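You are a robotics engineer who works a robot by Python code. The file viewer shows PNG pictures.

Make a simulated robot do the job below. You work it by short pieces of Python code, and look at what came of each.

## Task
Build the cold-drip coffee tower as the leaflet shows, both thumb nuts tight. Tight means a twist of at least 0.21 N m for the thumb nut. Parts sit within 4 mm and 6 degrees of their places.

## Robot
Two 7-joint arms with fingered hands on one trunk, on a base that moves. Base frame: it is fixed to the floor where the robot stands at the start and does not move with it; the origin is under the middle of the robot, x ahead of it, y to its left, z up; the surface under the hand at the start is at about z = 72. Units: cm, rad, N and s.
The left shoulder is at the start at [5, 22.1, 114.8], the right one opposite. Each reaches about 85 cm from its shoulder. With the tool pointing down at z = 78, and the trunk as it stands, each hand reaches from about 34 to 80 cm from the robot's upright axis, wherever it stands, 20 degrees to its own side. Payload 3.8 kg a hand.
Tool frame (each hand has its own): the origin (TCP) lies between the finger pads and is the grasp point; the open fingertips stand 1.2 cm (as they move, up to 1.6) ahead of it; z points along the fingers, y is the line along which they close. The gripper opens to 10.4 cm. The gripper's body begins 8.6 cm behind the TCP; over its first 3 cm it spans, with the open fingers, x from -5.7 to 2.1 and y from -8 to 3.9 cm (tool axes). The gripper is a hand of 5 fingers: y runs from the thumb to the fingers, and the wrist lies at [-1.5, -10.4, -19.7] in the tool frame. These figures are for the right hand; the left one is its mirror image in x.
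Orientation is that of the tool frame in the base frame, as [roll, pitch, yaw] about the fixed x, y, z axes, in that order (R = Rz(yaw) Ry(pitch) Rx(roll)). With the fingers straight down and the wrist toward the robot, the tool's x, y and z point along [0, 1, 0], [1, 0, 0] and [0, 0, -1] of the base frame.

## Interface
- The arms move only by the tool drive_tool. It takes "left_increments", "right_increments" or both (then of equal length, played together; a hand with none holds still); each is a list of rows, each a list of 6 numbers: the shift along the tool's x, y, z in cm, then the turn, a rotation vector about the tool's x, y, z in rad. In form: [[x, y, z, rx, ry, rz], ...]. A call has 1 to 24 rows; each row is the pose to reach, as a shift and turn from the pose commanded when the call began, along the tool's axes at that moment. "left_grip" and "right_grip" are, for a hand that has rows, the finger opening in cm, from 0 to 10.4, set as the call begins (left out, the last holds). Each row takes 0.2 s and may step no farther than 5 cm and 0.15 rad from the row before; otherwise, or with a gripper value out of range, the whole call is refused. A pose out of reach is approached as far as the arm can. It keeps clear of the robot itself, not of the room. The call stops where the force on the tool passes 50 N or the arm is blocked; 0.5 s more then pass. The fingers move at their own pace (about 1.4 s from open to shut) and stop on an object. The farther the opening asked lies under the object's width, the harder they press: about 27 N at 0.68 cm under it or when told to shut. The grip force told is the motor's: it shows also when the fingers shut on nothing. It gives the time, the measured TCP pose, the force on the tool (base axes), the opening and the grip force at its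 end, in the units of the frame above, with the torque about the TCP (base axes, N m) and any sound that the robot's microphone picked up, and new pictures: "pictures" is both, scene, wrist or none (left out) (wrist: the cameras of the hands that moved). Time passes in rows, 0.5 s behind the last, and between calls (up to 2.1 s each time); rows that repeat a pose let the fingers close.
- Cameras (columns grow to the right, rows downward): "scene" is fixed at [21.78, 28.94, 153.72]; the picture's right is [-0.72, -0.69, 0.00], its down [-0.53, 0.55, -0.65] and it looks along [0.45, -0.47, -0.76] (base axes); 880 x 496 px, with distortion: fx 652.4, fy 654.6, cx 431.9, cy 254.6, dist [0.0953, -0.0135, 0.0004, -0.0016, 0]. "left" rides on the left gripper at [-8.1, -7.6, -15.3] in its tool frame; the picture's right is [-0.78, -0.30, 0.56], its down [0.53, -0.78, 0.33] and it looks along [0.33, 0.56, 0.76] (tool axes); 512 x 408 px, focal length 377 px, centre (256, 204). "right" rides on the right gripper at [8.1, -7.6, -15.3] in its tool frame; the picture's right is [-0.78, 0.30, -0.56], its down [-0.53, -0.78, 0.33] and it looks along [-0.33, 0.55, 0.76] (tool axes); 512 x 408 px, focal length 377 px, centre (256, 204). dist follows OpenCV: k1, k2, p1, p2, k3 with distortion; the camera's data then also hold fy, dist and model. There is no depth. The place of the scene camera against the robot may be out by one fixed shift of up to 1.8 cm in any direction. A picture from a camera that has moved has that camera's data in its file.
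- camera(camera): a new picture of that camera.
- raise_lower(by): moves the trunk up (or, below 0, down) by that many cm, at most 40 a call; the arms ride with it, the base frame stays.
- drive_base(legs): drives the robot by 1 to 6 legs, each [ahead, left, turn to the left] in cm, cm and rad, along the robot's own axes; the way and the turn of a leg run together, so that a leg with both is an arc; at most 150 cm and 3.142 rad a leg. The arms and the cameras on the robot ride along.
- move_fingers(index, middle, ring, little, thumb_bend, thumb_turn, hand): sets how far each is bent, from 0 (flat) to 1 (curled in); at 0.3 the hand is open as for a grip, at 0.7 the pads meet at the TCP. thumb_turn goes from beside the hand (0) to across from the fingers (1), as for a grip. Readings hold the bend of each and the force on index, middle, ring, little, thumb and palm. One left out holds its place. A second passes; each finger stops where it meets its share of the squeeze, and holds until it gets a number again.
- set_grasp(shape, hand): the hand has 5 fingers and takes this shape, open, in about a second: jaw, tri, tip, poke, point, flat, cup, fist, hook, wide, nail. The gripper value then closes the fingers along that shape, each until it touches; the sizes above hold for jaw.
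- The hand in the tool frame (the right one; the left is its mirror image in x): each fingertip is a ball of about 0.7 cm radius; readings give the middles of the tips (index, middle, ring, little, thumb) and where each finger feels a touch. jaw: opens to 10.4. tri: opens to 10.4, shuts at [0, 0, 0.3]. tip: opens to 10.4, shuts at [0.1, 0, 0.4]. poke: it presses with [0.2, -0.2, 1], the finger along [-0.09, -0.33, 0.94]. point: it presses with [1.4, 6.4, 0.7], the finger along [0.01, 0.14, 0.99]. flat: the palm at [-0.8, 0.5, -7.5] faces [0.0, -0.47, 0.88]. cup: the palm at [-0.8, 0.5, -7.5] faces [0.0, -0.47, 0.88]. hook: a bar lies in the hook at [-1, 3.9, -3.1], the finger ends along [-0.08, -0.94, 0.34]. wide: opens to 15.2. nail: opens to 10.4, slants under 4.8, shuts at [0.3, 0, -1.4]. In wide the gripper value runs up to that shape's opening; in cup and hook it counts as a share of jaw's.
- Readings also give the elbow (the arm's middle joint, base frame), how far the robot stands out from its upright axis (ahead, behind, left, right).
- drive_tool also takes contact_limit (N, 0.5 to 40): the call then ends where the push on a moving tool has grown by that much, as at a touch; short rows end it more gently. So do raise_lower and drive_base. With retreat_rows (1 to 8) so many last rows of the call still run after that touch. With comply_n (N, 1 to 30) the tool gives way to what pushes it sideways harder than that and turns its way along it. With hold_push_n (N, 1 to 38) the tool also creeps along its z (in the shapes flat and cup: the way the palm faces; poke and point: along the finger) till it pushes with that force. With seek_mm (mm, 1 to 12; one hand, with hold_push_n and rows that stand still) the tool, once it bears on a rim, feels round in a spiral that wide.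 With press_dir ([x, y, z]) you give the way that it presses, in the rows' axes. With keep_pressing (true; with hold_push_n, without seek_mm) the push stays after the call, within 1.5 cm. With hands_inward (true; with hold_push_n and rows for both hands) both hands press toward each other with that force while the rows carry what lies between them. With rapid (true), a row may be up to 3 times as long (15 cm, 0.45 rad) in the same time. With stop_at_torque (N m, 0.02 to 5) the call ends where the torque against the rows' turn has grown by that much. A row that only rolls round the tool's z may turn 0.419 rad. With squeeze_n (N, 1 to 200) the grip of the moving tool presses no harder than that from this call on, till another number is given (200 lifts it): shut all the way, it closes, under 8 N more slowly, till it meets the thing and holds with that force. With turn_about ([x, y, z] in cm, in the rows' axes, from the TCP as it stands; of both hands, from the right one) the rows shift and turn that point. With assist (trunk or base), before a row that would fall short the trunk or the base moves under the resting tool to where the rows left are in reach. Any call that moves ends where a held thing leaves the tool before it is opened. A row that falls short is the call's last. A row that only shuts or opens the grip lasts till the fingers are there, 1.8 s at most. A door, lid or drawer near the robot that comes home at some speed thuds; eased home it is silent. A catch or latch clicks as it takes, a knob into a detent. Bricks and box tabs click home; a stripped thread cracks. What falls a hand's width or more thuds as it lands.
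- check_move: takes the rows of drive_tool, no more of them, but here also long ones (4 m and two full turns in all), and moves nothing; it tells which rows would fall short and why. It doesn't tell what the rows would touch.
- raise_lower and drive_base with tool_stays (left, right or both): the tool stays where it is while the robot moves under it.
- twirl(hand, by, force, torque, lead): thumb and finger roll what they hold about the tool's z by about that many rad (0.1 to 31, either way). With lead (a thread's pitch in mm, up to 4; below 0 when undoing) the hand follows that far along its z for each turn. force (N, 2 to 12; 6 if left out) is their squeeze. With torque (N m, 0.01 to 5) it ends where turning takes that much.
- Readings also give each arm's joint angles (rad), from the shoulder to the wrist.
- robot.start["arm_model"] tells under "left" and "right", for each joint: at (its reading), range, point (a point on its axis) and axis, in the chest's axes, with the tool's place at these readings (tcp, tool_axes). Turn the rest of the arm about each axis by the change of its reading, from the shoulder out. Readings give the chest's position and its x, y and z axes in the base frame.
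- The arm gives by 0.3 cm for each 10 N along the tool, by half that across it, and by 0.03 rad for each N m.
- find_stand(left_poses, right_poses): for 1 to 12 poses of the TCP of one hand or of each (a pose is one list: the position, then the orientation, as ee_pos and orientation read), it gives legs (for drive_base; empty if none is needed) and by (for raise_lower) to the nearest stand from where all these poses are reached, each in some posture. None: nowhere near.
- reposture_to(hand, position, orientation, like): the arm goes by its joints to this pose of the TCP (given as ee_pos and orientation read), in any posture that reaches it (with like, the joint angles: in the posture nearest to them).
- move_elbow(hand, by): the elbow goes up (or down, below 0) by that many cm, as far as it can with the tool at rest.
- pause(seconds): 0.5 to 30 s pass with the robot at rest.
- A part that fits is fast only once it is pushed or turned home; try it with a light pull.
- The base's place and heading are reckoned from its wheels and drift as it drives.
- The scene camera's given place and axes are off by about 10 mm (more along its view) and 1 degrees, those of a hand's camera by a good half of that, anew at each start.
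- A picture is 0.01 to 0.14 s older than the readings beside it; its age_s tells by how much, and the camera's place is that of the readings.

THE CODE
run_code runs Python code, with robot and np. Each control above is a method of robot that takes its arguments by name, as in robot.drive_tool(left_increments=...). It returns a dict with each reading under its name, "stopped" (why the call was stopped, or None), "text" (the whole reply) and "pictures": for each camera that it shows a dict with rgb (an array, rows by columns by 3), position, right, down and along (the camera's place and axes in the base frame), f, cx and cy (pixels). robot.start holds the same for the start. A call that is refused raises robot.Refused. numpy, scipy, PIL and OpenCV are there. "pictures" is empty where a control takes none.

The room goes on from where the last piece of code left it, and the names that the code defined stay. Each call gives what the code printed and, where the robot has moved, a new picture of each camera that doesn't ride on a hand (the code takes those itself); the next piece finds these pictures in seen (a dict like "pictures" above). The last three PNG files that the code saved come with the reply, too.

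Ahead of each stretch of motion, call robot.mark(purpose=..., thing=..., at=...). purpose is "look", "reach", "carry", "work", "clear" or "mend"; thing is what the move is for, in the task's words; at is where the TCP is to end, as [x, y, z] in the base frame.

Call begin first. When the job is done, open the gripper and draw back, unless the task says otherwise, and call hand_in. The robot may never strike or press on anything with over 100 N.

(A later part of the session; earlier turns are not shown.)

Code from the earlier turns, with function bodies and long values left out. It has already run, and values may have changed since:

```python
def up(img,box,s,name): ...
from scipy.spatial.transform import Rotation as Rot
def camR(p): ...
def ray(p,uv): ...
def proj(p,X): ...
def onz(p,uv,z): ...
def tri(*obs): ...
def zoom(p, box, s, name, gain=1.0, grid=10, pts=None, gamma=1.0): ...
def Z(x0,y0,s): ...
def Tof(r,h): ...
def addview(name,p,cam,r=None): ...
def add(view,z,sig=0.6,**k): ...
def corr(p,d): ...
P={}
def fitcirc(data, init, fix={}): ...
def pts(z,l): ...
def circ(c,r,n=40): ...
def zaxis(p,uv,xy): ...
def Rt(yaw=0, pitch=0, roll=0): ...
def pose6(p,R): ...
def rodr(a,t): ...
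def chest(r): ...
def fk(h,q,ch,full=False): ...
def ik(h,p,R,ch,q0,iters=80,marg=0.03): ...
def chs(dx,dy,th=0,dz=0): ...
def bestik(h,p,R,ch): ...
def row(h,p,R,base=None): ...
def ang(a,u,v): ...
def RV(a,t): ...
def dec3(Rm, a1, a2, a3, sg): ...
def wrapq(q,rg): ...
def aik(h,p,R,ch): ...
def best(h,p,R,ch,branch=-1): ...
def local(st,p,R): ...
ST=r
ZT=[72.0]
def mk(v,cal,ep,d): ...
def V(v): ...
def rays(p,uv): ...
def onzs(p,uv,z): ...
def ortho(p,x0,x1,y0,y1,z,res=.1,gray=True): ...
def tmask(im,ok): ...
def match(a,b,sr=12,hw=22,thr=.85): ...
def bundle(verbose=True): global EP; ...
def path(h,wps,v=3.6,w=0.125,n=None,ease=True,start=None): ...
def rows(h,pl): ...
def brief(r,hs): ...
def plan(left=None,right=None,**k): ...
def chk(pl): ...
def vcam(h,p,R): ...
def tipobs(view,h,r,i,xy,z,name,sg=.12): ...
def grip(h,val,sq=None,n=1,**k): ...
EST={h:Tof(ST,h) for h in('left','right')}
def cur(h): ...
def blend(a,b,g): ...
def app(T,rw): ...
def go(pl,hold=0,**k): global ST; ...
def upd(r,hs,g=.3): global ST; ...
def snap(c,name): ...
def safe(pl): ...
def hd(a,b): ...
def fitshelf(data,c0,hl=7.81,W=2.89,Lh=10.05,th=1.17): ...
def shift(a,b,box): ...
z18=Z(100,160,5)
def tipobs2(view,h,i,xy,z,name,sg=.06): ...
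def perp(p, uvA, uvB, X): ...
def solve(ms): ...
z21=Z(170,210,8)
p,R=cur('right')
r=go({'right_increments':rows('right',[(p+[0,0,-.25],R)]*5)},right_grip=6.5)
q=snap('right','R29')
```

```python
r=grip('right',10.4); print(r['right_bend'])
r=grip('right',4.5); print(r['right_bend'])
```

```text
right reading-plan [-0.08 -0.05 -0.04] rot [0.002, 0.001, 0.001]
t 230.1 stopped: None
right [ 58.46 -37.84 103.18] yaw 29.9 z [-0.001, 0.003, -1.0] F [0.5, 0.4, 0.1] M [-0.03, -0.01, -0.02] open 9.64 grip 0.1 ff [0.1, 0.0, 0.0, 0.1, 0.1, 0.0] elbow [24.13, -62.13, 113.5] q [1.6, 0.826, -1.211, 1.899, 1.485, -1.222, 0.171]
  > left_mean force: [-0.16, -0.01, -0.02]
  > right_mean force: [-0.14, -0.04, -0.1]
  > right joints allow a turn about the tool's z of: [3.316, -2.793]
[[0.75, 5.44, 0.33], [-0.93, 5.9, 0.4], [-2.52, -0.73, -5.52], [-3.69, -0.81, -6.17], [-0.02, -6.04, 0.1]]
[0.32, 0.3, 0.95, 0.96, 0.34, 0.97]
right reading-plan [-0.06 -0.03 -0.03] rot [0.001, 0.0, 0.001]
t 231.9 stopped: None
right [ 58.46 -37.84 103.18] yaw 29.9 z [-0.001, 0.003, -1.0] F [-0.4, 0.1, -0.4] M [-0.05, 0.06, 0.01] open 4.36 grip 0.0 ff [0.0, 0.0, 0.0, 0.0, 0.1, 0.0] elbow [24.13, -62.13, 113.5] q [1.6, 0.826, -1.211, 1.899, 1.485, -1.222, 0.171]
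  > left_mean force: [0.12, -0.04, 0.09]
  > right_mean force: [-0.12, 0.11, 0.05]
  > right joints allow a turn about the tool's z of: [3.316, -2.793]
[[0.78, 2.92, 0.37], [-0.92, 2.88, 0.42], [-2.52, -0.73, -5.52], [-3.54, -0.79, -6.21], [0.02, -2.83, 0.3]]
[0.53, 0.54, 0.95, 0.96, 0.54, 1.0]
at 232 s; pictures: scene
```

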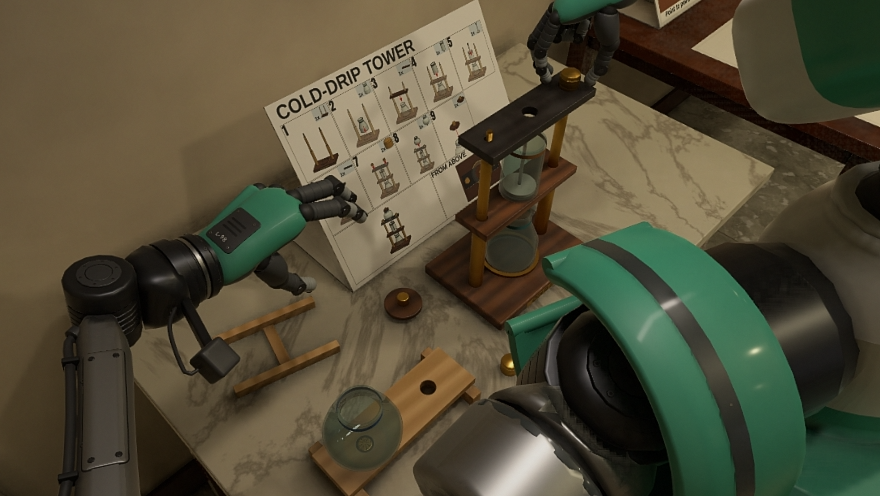

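```python
robot.mark(purpose='work',thing='thumb nut',at=[58.46,-37.84,103.15])
r=grip('right',0,22); print(r['right_bend'])
q=snap('right','R30'); zoom(q,(170,190,330,350),7,'a.png',1.5,10)
```

```text
right reading-plan [-0.06 -0.03 -0.05] rot [0.001, 0.0, 0.0]
t 233.4 stopped: None
right [ 58.44 -37.85 103.15] yaw 29.9 z [-0.001, 0.003, -1.0] F [0.1, -0.7, 0.0] M [0.01, -0.01, 0.0] open 2.11 grip 22.1 ff [6.8, 6.7, 0.0, 0.1, 12.7, 0.0] elbow [24.13, -62.13, 113.5] q [1.6, 0.826, -1.211, 1.899, 1.485, -1.222, 0.171]
  > left_mean force: [0.27, -0.2, 0.12]
  > right_mean force: [-0.03, 0.27, -0.05]
  > right_touch: [[0.5, 1.09, 0.43], [-0.62, 1.14, 0.31], -, -, [0.02, -1.47, 0.1]]
  > right joints allow a turn about the tool's z of: [3.316, -2.793]
[[0.82, 1.5, 0.42], [-0.95, 1.54, 0.3], [-2.52, -0.7, -5.69], [-3.57, -0.81, -6.48], [-0.07, -1.97, 0.25]]
[0.64, 0.64, 0.96, 0.97, 0.6, 1.0]
at 233 s; pictures: scene, a.png
```

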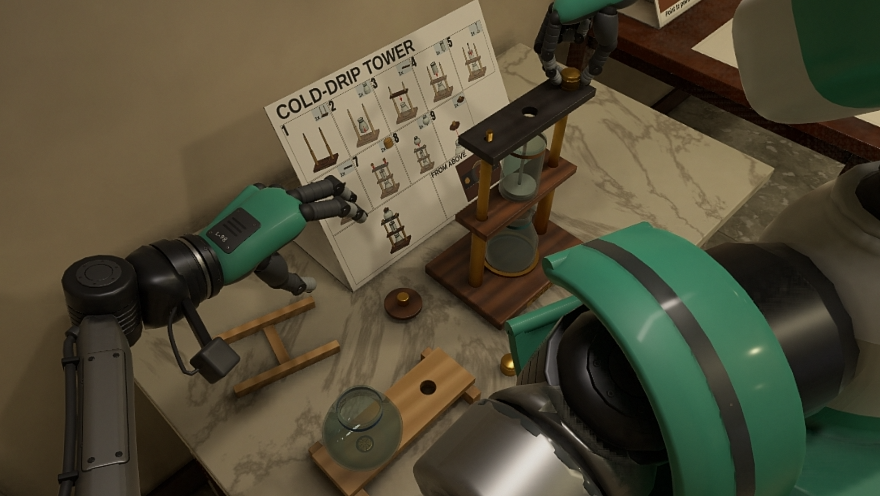

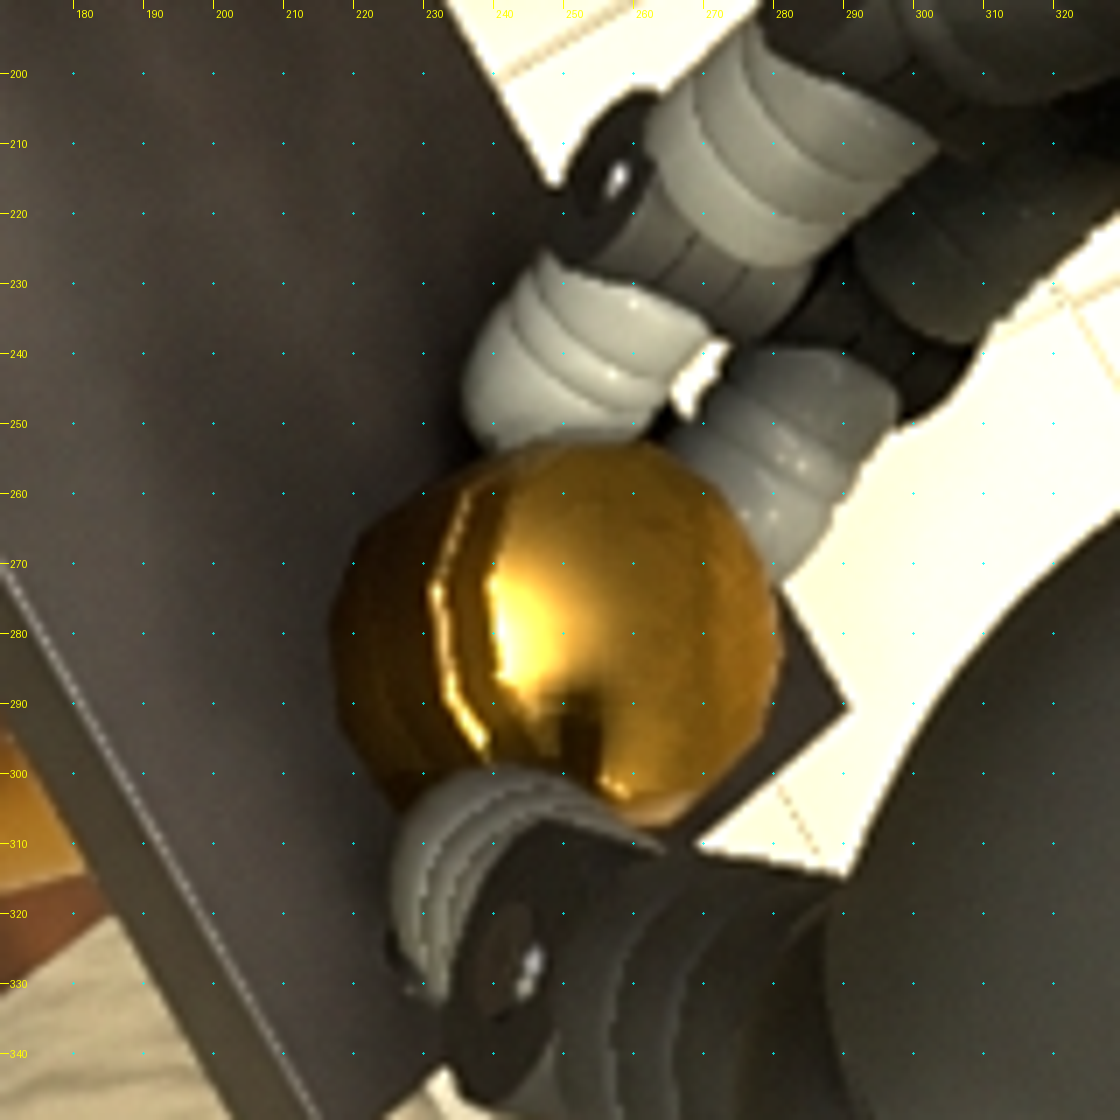

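```python
def turnrows(angs,c=(0,0,0),pitch=0.0):
    out=[]
    for a in angs:
        Rm=Rot.from_rotvec([0,0,a]).as_matrix();d=np.array(c,float)-Rm@np.array(c,float);out.append([d[0],d[1],pitch*a/6.283,0,0,float(a)])
    return out
r=go({'right_increments':turnrows(np.arange(1,21)*0.04,(-0.05,-0.12,0))},stop_at_torque=0.28);print(r['right_fingertips'])
q=snap('right','R31'); zoom(q,(170,190,330,350),7,'a.png',1.5,10)
s=snap('scene','S13');print(shift('S7','S13',(455,125,510,170)),shift('S7','S13',(425,255,500,330)))
```

```text
right reading-plan [-0.04  0.05 -0.02] rot [0.004, -0.0, 0.382]
t 238.4 stopped: stopped in row 12 (right hand): the torque grew by the amount asked; the commanded pose is now the measured one
right [ 58.49 -37.87 103.17] yaw 5.9 z [-0.002, 0.006, -1.0] F [-0.7, -1.5, -0.2] M [0.01, 0.0, 0.28] open 1.68 grip 21.9 ff [13.0, 10.1, 0.0, 0.0, 21.7, 0.0] elbow [24.52, -61.66, 114.43] q [1.637, 0.803, -1.251, 2.002, 1.22, -1.339, 0.719]
  > right_touch: [[0.56, 1.07, 0.4], [-0.72, 1.0, 0.44], -, -, [0.02, -1.46, 0.35]]
  > right joints allow a turn about the tool's z of: [2.793, -3.142]
  > stopped in row 12 (right hand): the torque grew by the amount asked; the commanded pose is now the measured one
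[[0.87, 1.47, 0.43], [-0.8, 1.48, 0.44], [-2.54, -0.5, -6.57], [-3.72, -0.58, -7.01], [0.02, -1.97, 0.31]]
(array([-0.04, -0.12], dtype=float32), 0.996) (array([-0.06,  0.07], dtype=float32), 0.989)
at 238 s; pictures: scene, a.png
```

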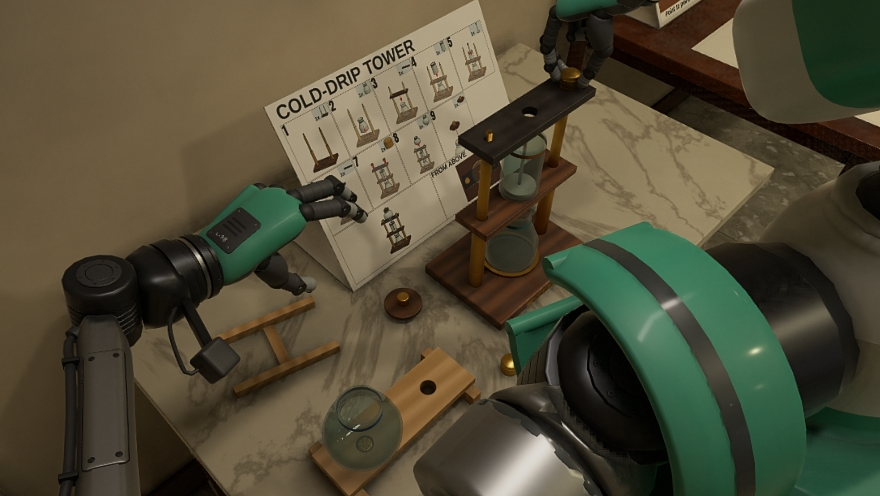

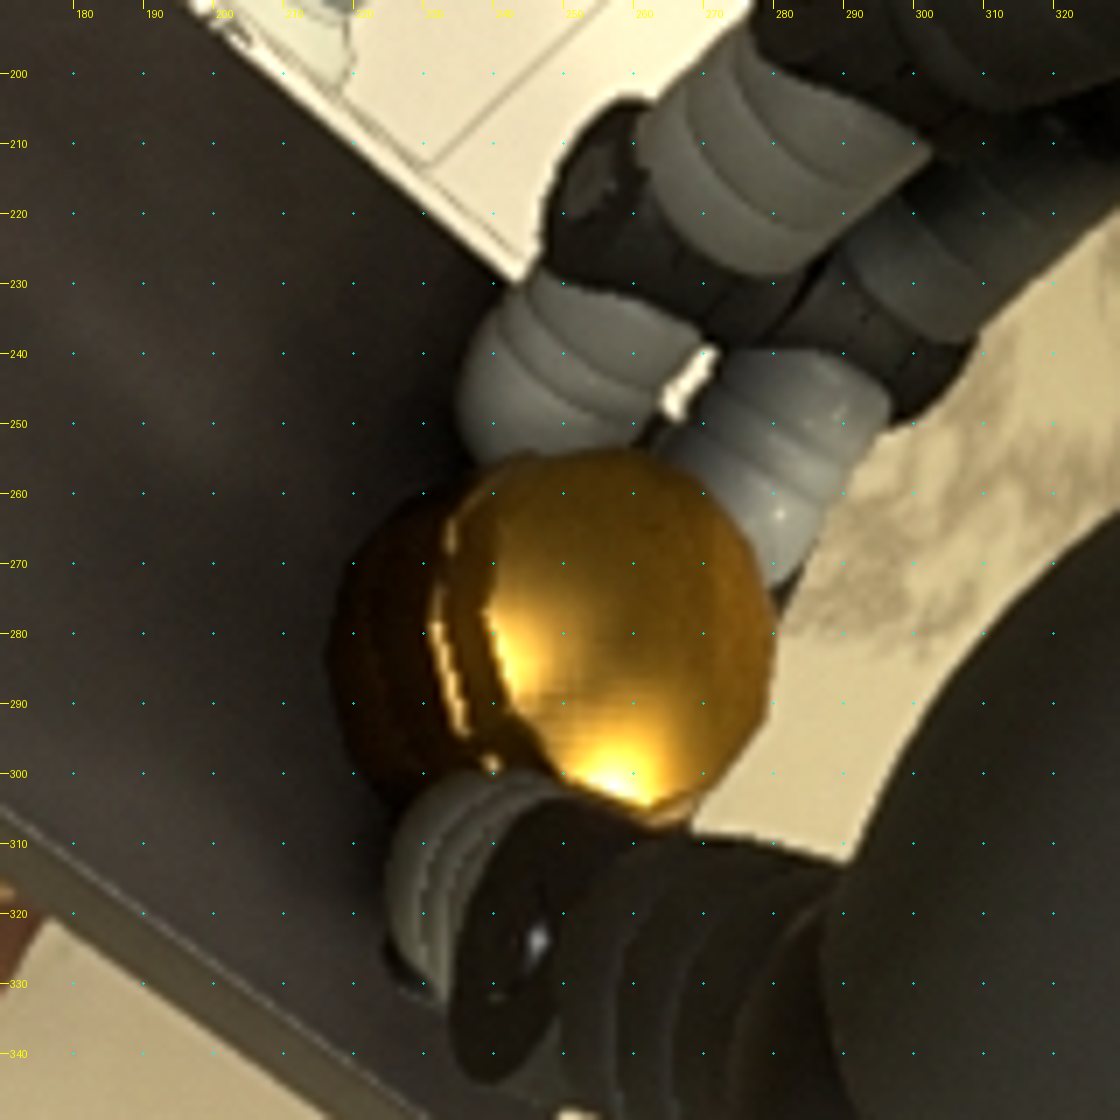

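```python
r=robot.pause(seconds=0.5); upd(r,['right'],.3)
if r['right_moment'][2]>=0.235:
    p,R=cur('right')
    robot.mark(purpose='reach',thing='second thumb nut',at=[46.15,-15.3,73.4])
    W=[(p+[0,0,3],R),((53,-35,107),Rt(15)),((47,-28,101),Rt(25)),((45.5,-19,89),Rt(30)),((46.0,-15.5,79.5),Rt(30))]
    pl=plan(right=W,v=4.2); pl['right_increments']=[[0]*6]*2+pl['right_increments']
    if safe(pl):
        go(pl,right_grip=4.6); print(ST['right_fingertips'])
        q=snap('right','R32'); zoom(q,(100,160,330,380),5,'a.png',1.4,10,pts=proj(q,[P['nutL']]))
        q=snap('left','L31'); zoom(q,(250,60,330,140),12,'b.png',1.2,10)
        s=snap('scene','S14'); zoom(s,(540,30,610,100),14,'c.png',1.8,10)
```

```text
t 238.9 stopped: None
right [ 58.49 -37.87 103.17] yaw 5.7 z [-0.001, 0.007, -1.0] F [-0.5, -0.4, 0.8] M [-0.01, -0.01, 0.28] open 1.69 grip 21.9 ff [13.2, 10.2, 0.0, 0.1, 21.9, 0.1] elbow [24.52, -61.66, 114.43] q [1.637, 0.803, -1.251, 2.002, 1.22, -1.339, 0.719]
  > left_mean force: [-0.49, 0.04, 0.31]
  > right_mean force: [-0.66, -0.75, 0.36]
  > right_touch: [[0.53, 1.17, 0.35], [-0.71, 0.98, 0.35], -, -, [0.09, -1.52, 0.3]]
15 rows every row is in reach
right reading-plan [0.38 0.08 0.26] rot [0.002, -0.001, -0.012]
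t 243.4 stopped: None
right [ 46.38 -15.42  79.76] yaw 29.3 z [0.001, 0.002, -1.0] F [0.1, 0.0, 0.4] M [0.0, 0.0, -0.02] open 4.62 grip 0.1 ff [0.0, 0.1, 0.0, 0.1, 0.1, 0.1] elbow [30.07, -53.64, 101.42] q [1.229, 0.438, -1.712, 2.178, 0.48, -1.164, 1.012]
  > right joints allow a turn about the tool's z of: [1.047, -3.84]
[[0.95, 2.92, 0.47], [-0.78, 2.99, 0.35], [-2.43, -0.7, -5.59], [-3.62, -0.73, -6.27], [0.03, -3.11, 0.35]]
at 243 s; pictures: scene, a.png, b.png, c.png
```

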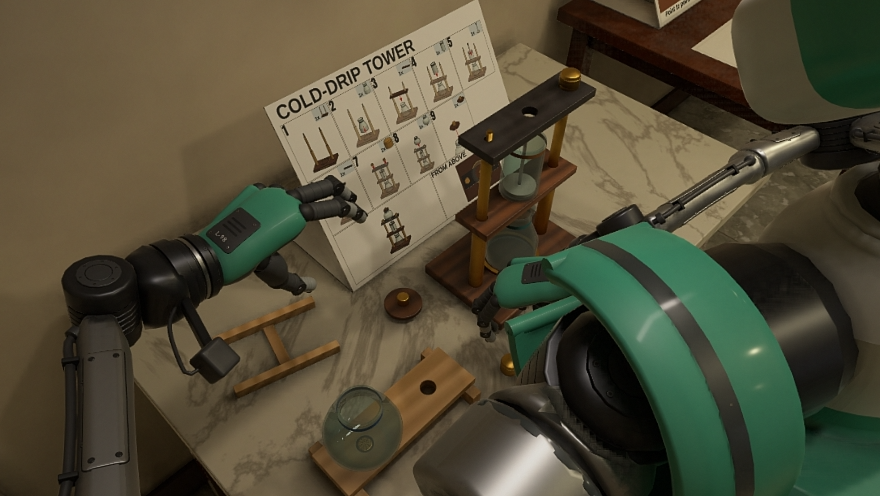

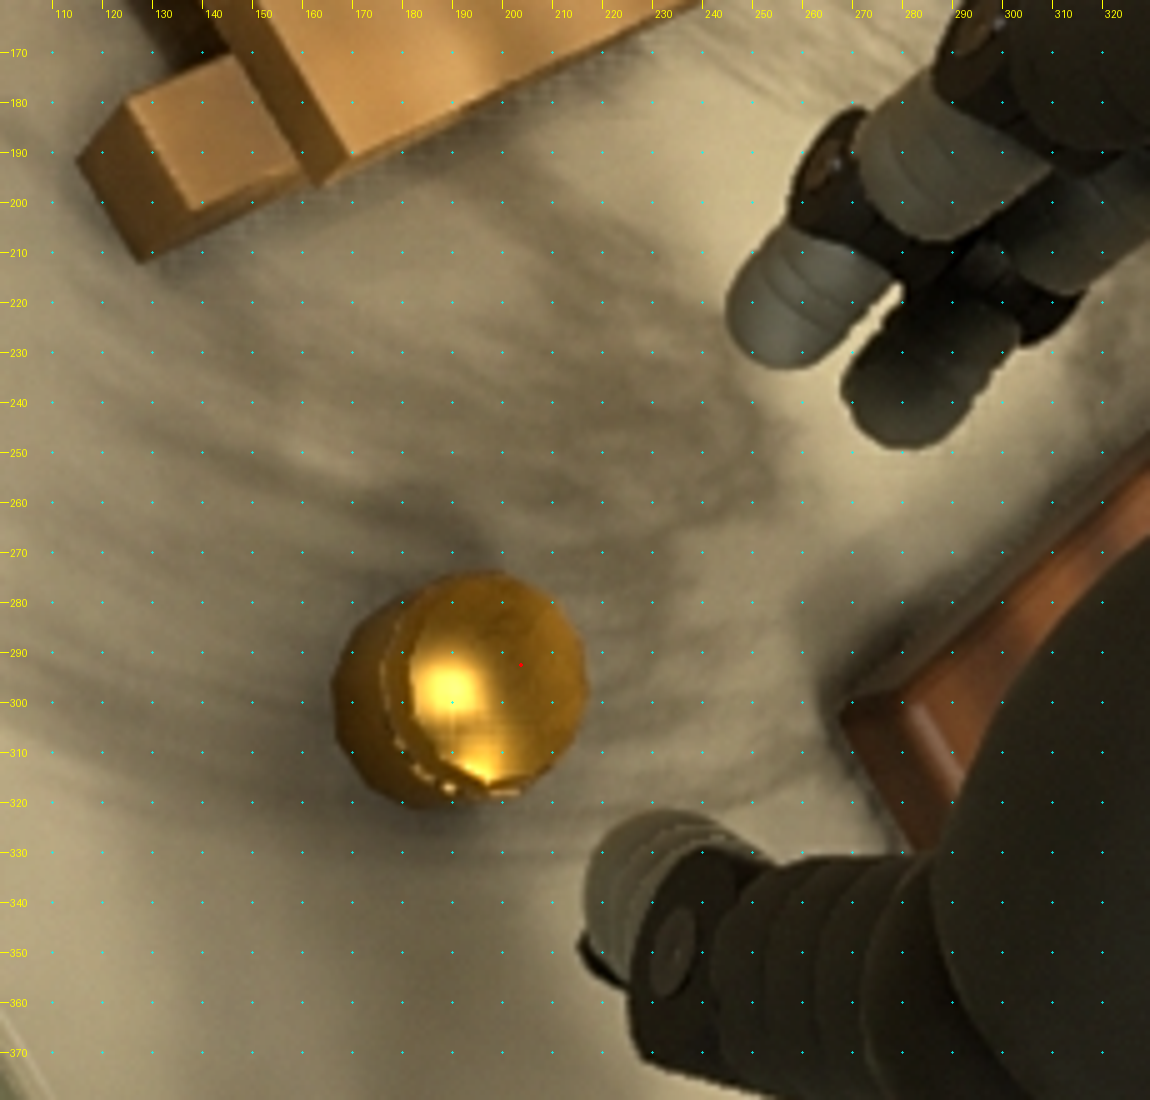

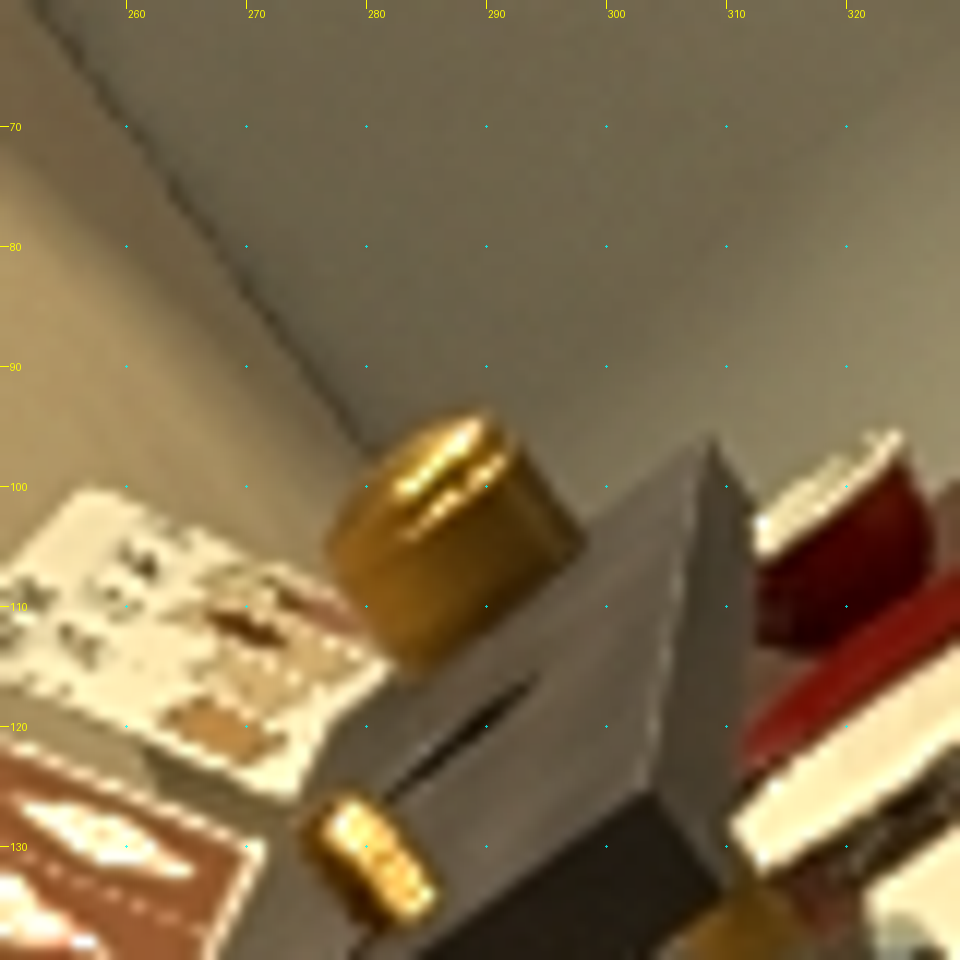

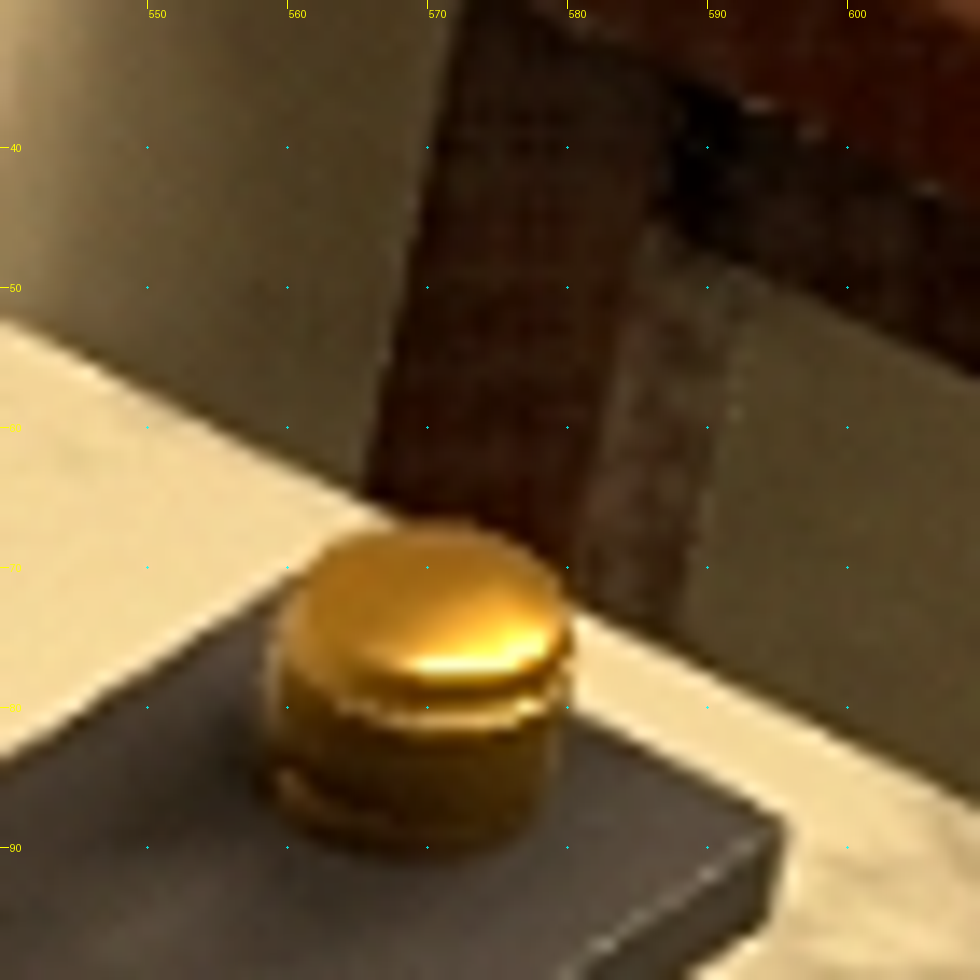

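```python
q=V('R32')
f=fitcirc([(q,pts(z18,[(395,603),(350,640),(331,690),(340,750),(380,795),(425,809)]))],[46,-15,72.2,1.3],{2:ZT[0]+.1,3:1.33})
tp=fitcirc([(q,pts(z18,[(409,690),(420,620),(455,580),(500,571),(555,605),(588,680),(570,745),(520,785),(470,778),(425,740)]))],[46,-15,74,1.2],{2:74.16});print(f,tp,cur('right')[0])
c=(f[0][:2]+tp[0][:2])/2
upd(robot.set_grasp(shape='tip',hand='right'),['right']);print(ST['right_fingertips'])
g=np.r_[c,73.42];Rg=Rt(30)
pl={'right_increments':rows('right',[(g+[0,0,d],Rg) for d in (5.8,4.8,3.6,2.4,1.2,.4,0)])}
r=go(pl,right_grip=4.5);print(r['right_fingertips'])
q=snap('right','R33'); zoom(q,(170,190,330,350),7,'a.png',1.5,10,pts=proj(q,np.r_[circ(np.r_[cur('right')[0][:2],74.14],1.2,24),circ(np.r_[cur('right')[0][:2],72.2],1.34,24)]))
```

```text
(array([ 45.67, -15.29,  72.25,   1.33]), 0.014) (array([ 45.67, -15.27,  74.16,   1.21]), 0.034) [ 46.21 -15.46  79.64]
t 244.3 stopped: None
right [ 46.37 -15.39  79.73] yaw 29.3 z [0.003, 0.003, -1.0] F [0.2, 0.3, 0.2] M [0.03, 0.02, 0.01] open 9.39 grip 0.0 ff [0.0, 0.1, 0.0, 0.0, 0.1, 0.0] elbow [30.07, -53.64, 101.42] q [1.229, 0.436, -1.712, 2.178, 0.478, -1.162, 1.014]
[[0.06, 5.84, 0.2], [-0.86, -0.27, -4.32], [-2.43, -0.7, -5.59], [-3.62, -0.73, -6.27], [-0.05, -5.9, 0.23]]
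right reading-plan [-0.02  0.19  0.  ] rot [0.003, -0.001, -0.003]
t 246.2 stopped: None
right [ 45.65 -15.09  73.42] yaw 29.8 z [0.001, 0.003, -1.0] F [-0.3, -0.1, -0.3] M [-0.01, 0.0, 0.02] open 4.5 grip 0.1 ff [0.0, 0.1, 0.1, 0.0, 0.1, 0.1] elbow [28.65, -52.93, 98.89] q [1.131, 0.424, -1.801, 2.063, 0.328, -1.052, 1.037]
  > right joints allow a turn about the tool's z of: [2.094, -0.698]
[[0.02, 2.96, 0.44], [-0.9, -0.45, -4.7], [-2.52, -0.8, -5.57], [-3.62, -0.73, -6.27], [0.03, -2.95, 0.33]]
at 246 s; pictures: scene, a.png
```

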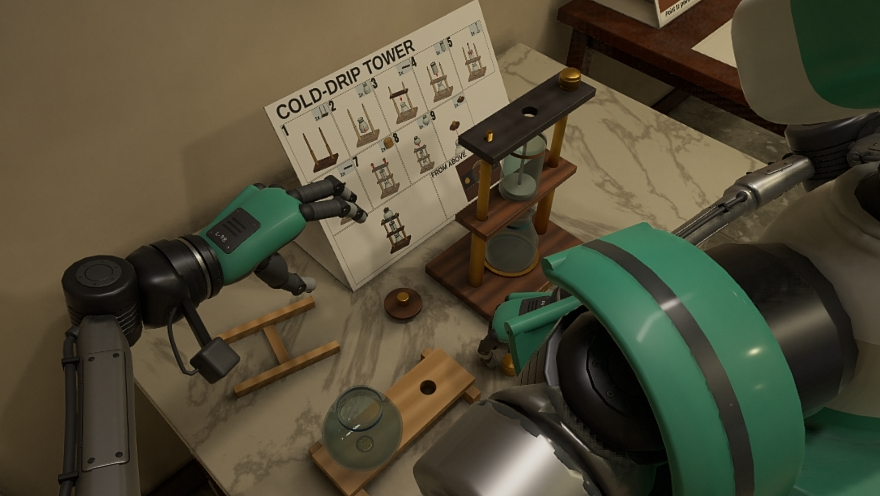

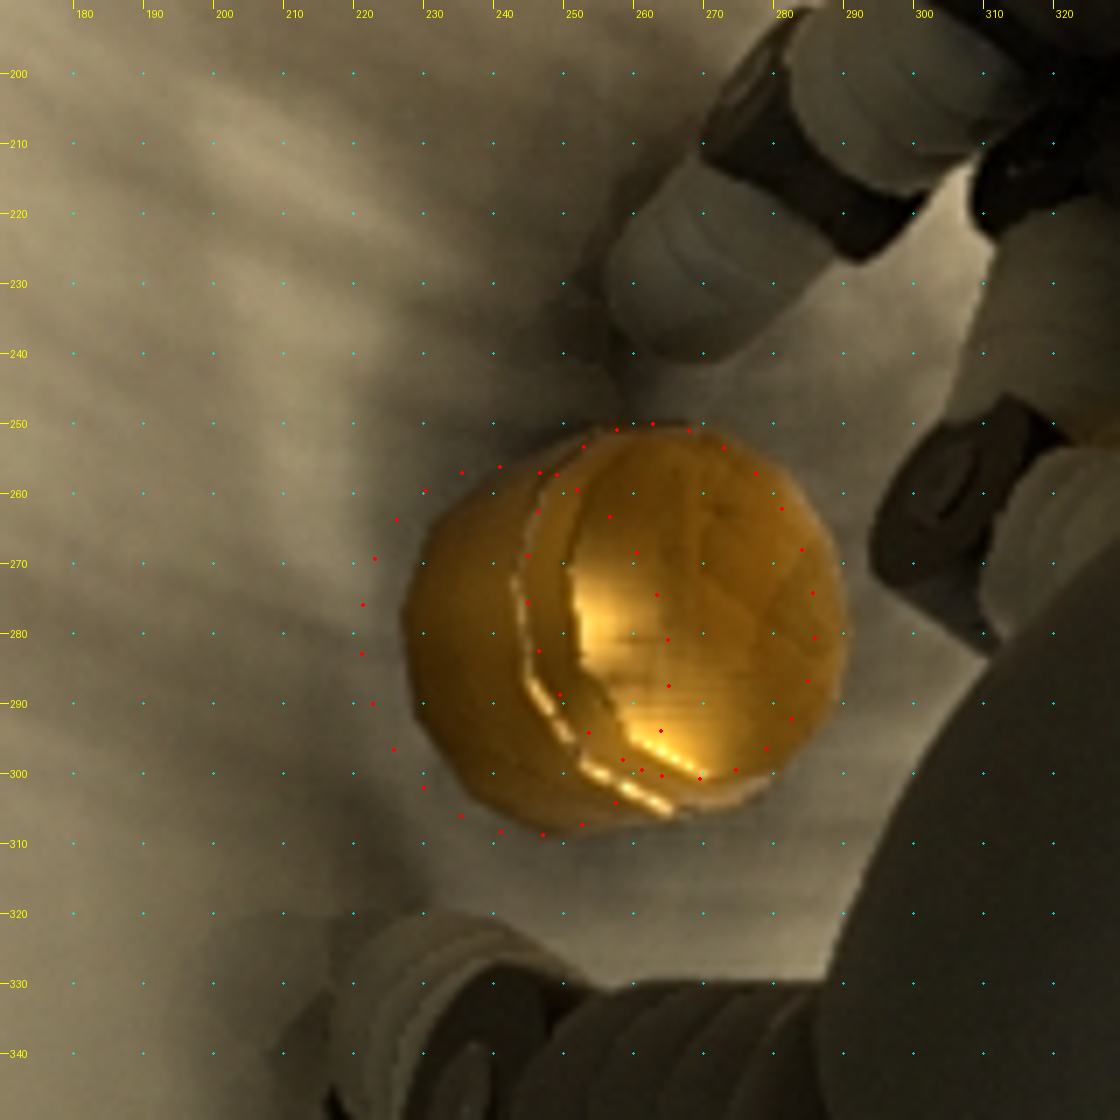

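```python
r=go({'right_increments':[[-0.3,0.12,0,0,0,0]]})
r=grip('right',0,10)
q=snap('right','R34'); zoom(q,(170,190,330,350),7,'a.png',1.5,10,pts=proj(q,np.r_[circ(np.r_[cur('right')[0][:2],74.14],1.2,24),circ(np.r_[cur('right')[0][:2],72.2],1.34,24)]))
p,R=cur('right')
W=[(p+[0,-.3,5],R),((46.5,-19.5,92),Rt(30)),((49,-21.5,103),Rt(30)),((54.5,-22.2,107.5),Rt(30)),((58.72,-22.15,106.0),Rt(30))]
pl=plan(right=W,v=4.0);safe(pl)
```

```text
right reading-plan [ 0.05 -0.01 -0.21] rot [0.001, -0.001, -0.003]
t 246.7 stopped: None
right [ 45.97 -15.43  73.21] yaw 29.7 z [0.002, 0.002, -1.0] F [0.1, 0.4, 0.3] M [0.03, -0.02, -0.01] open 4.58 grip 0.1 ff [0.1, 0.0, 0.0, 0.0, 0.0, 0.1] elbow [28.79, -52.72, 99.61] q [1.134, 0.429, -1.799, 2.059, 0.332, -1.045, 1.031]
  > right joints allow a turn about the tool's z of: [2.094, -0.698]
right reading-plan [ 0.03  0.02 -0.16] rot [0.001, -0.001, -0.002]
t 248.6 stopped: None
right [ 45.96 -15.41  73.2 ] yaw 29.7 z [0.002, 0.002, -1.0] F [-0.3, -0.3, 0.8] M [0.0, -0.02, 0.01] open 2.42 grip 10.2 ff [8.9, 0.1, 0.0, 0.0, 8.9, 0.0] elbow [28.79, -52.72, 99.61] q [1.134, 0.429, -1.799, 2.059, 0.332, -1.045, 1.031]
  > left_mean force: [0.02, 0.03, -0.09]
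  > right_mean force: [0.16, -0.04, 0.17]
  > right_touch: [[-0.02, 1.4, 0.38], -, -, -, [0.02, -1.22, 0.3]]
  > right joints allow a turn about the tool's z of: [2.094, -0.698]
[[-0.02, 1.87, 0.4], [-0.85, -0.29, -5.19], [-2.51, -0.71, -6.09], [-3.58, -0.78, -6.58], [0.02, -1.73, 0.35]]
13 rows every row is in reach
at 249 s; pictures: scene, a.png
```

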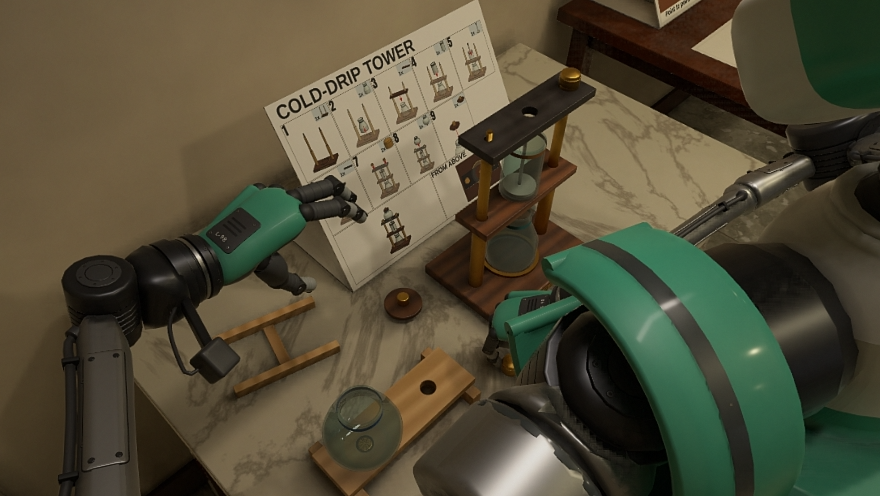

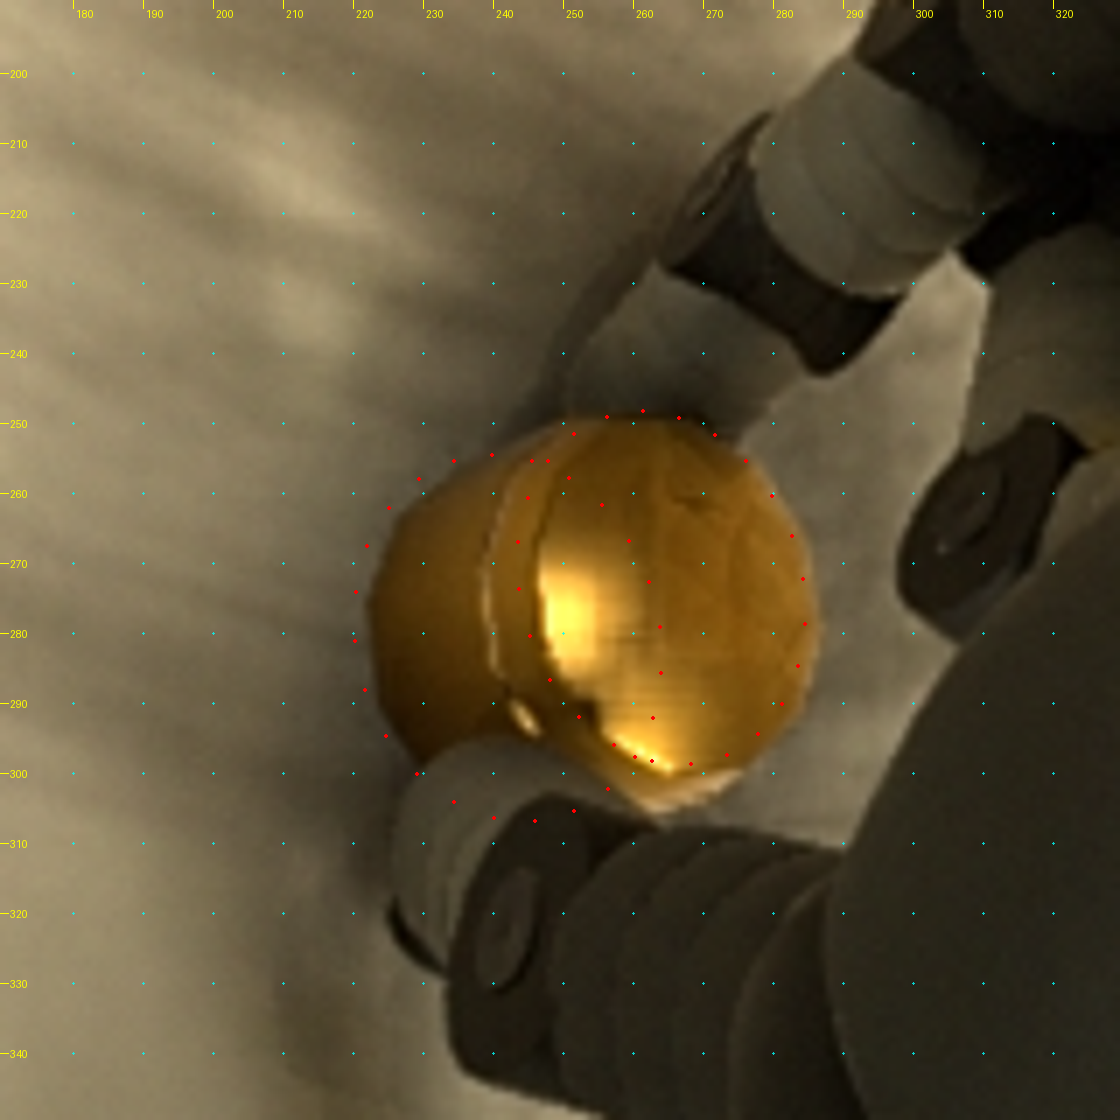

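```python
robot.mark(purpose='carry',thing='second thumb nut',at=[58.72,-22.2,103.5])
go(pl);print(ST['right_fingertips'])
q=snap('right','R35'); zoom(q,(170,210,310,340),8,'a.png',1.5,10,pts=proj(q,np.r_[circ(P['pLt'],.3,12),circ(np.r_[P['pLt'][:2],101.6],.39,12)]))
q=snap('left','L32'); zoom(q,(235,70,315,150),12,'b.png',1.2,10)
s=snap('scene','S15'); zoom(s,(455,85,525,155),14,'c.png',1.8,10)
```

```text
right reading-plan [0.05 0.18 0.03] rot [-0.001, 0.004, 0.005]
t 251.9 stopped: None
right [ 58.77 -21.97 106.03] yaw 30.3 z [-0.004, -0.001, -1.0] F [-0.6, -0.7, -0.3] M [-0.03, 0.01, 0.01] open 2.34 grip 9.4 ff [8.4, 0.0, 0.1, 0.0, 8.4, 0.0] elbow [33.37, -54.48, 115.15] q [1.688, 0.417, -1.229, 1.868, 1.319, -1.342, 0.541]
  > right_touch: [[-0.01, 1.4, 0.43], -, -, -, [-0.15, -1.39, 0.29]]
  > right joints allow a turn about the tool's z of: [2.618, -2.094]
[[-0.02, 1.87, 0.4], [-0.83, -0.22, -5.8], [-2.44, -0.43, -6.52], [-3.67, -0.54, -6.99], [-0.15, -1.8, 0.33]]
at 252 s; pictures: scene, a.png, b.png, c.png
```

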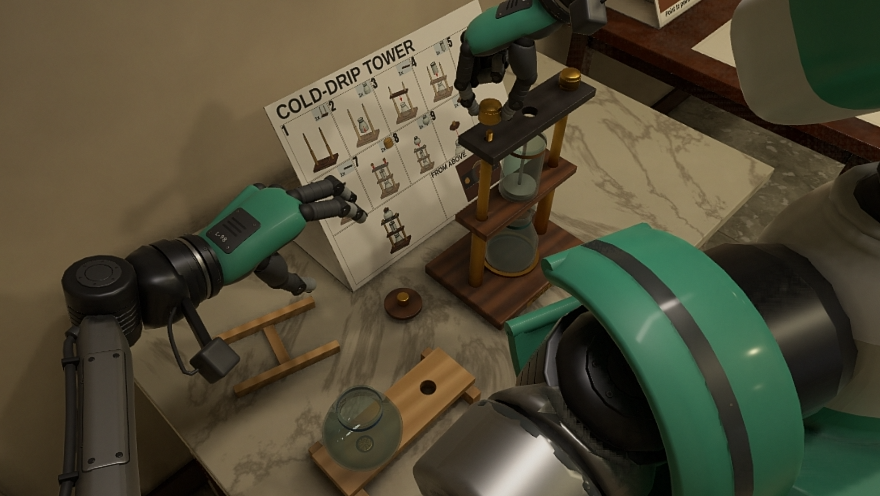

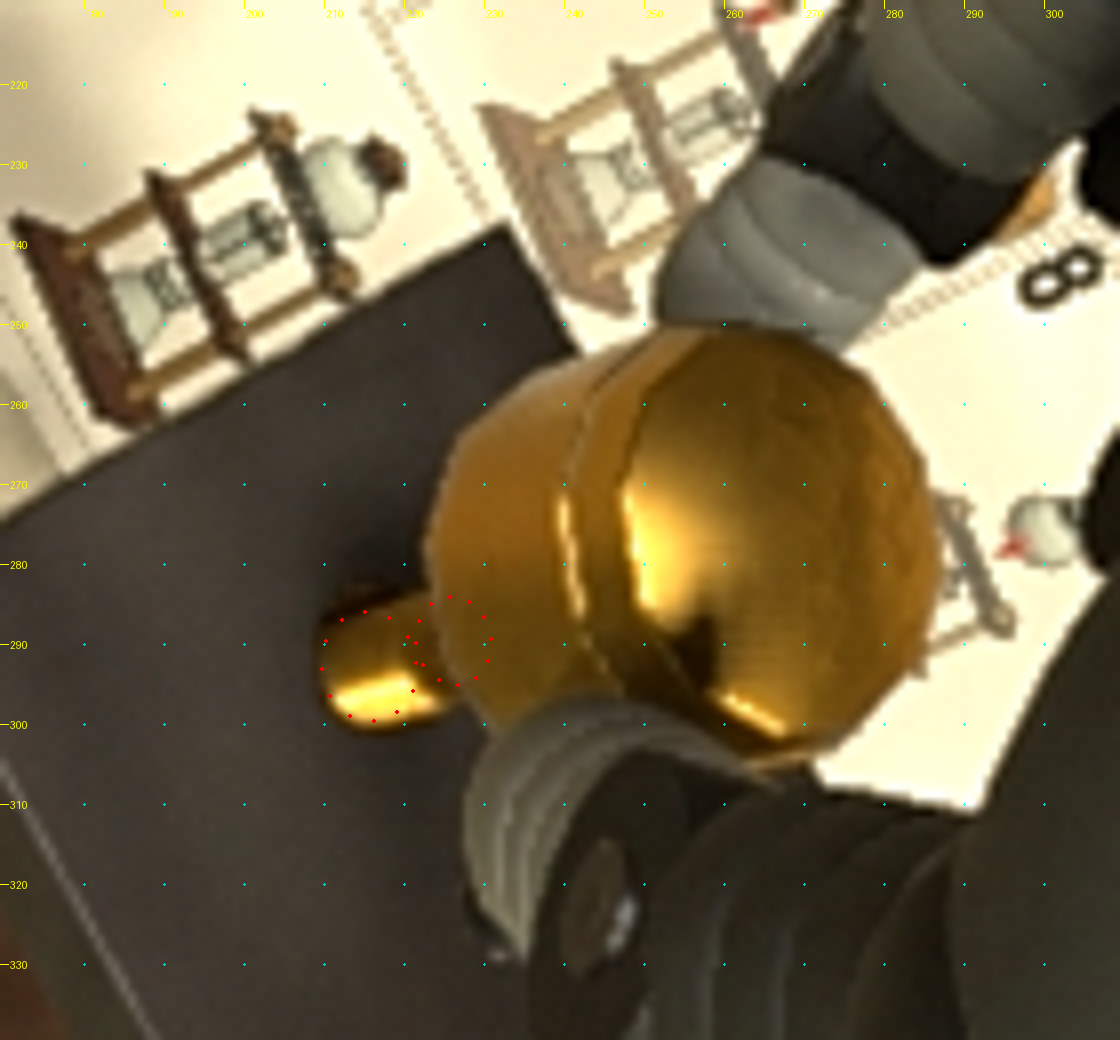

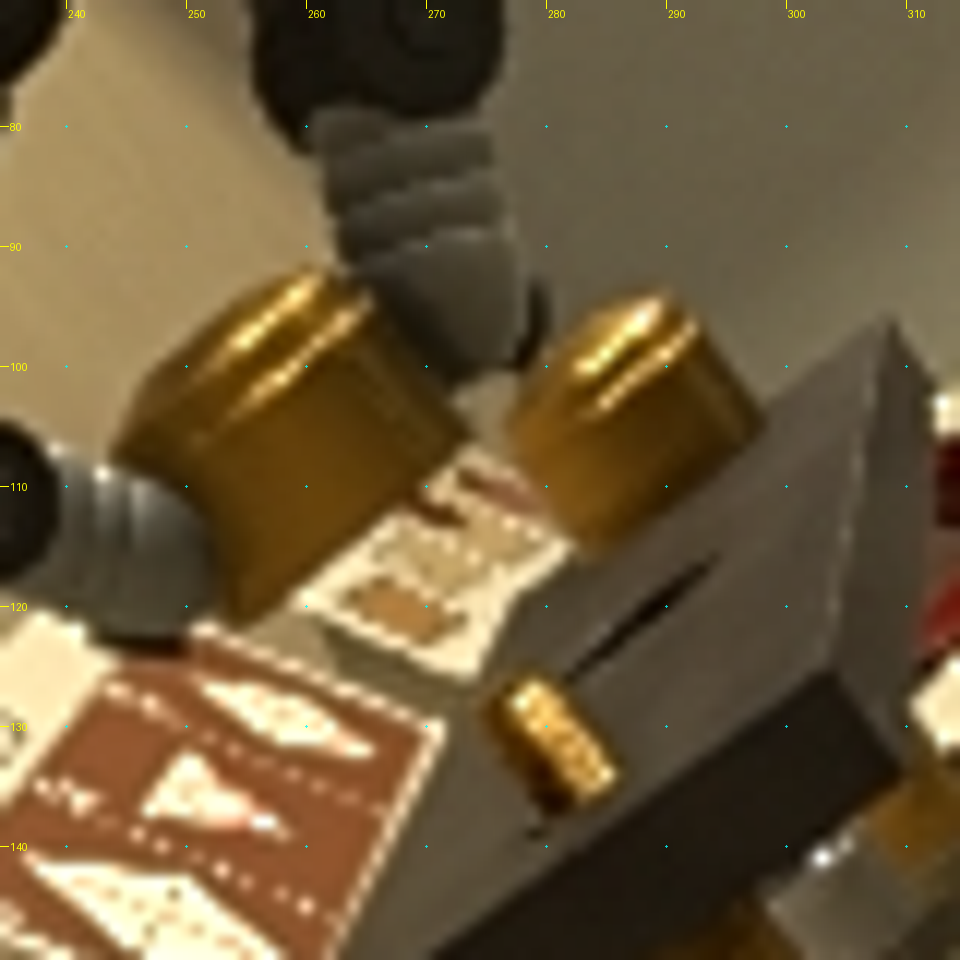

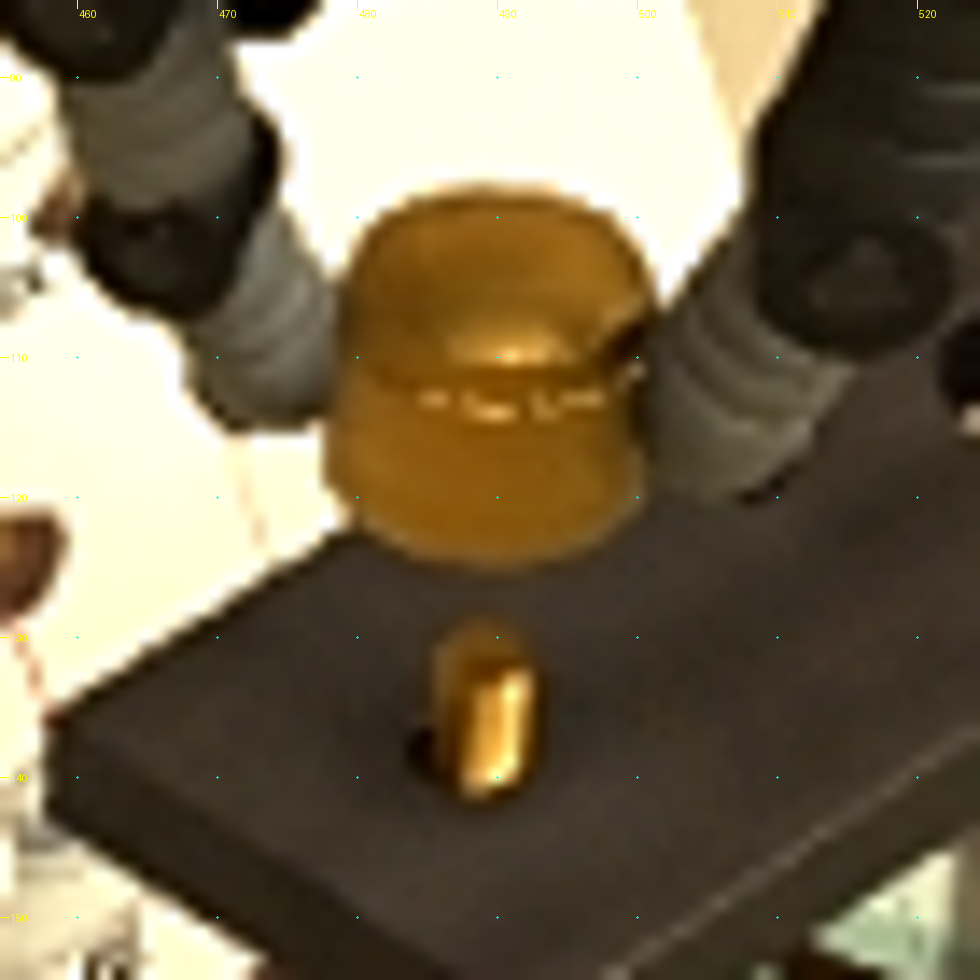

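```python
z32=Z(235,70,12);zs15=Z(455,85,14);X=P['pLt'];q=V('R35')
ft=fitcirc([(q,pts(z21,[(520,383),(455,440),(424,545),(445,660),(490,730)]))],[58.7,-22.2,104.8,1.34],{2:cur('right')[0][2]-1.15,3:1.32});print('foot',ft,'stud',onz(q,z21(375,668),101.6))
off=solve([perp(q,proj(q,ft[0][:3])[0],z21(392,664),X),perp(V('L32'),z32(355,532),z32(548,745),X),perp(V('S15'),zs15(486,470),zs15(485,700),X)])
if np.linalg.norm(off)<.35:
    p,R=cur('right'); zh=p[2]
    t=p-np.r_[off,0]
    pl={'right_increments':rows('right',[(t-[0,0,d],R) for d in (0.6,1.2,1.6,1.9,2.2,2.5,2.8,3.1)])}
    go(pl,contact_limit=3); print('down by',zh-ST['right_ee_pos'][2])
    q=snap('left','L33'); zoom(q,(235,70,315,150),12,'b.png',1.2,10)
    s=snap('scene','S16'); zoom(s,(455,85,525,155),14,'c.png',1.8,10)
```

```text
foot (array([ 58.71, -22.08, 104.87,   1.32]), 0.004) stud [ 58.75 -22.26 101.6 ]
  n [-0.32 -0.95] off -0.17 zA 104.80 zB 101.92
  n [-0.98 -0.18] off -0.21 zA 104.58 zB 102.08
  n [-0.8 -0.6] off -0.17 zA 104.74 zB 102.36
offset [0.17 0.1 ] res [ 0.01  0.02 -0.03]
right reading-plan [0.09 0.02 0.57] rot [-0.0, 0.002, 0.004]
t 254.2 stopped: stopped in row 8 (right hand): the force on the tool changed by as much as was asked; the commanded pose now lies on the row's line, as far along as the tool got
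right [ 58.66 -22.14 103.49] yaw 30.4 z [-0.004, -0.001, -1.0] F [-0.2, -0.2, 0.0] M [0.01, 0.01, 0.05] open 2.44 grip 10.0 ff [8.9, 0.0, 0.1, 0.0, 8.9, 0.1] elbow [33.02, -55.07, 114.26] q [1.656, 0.44, -1.272, 1.901, 1.278, -1.295, 0.555]
  > right_touch: [[-0.03, 1.43, 0.35], -, -, -, [0.1, -1.25, 0.11]]
  > right joints allow a turn about the tool's z of: [2.793, -2.443]
  > stopped in row 8 (right hand): the force on the tool changed by as much as was asked; the commanded pose now lies on the row's line, as far along as the tool got
down by 2.526500000000013
at 254 s; pictures: scene, b.png, c.png
```

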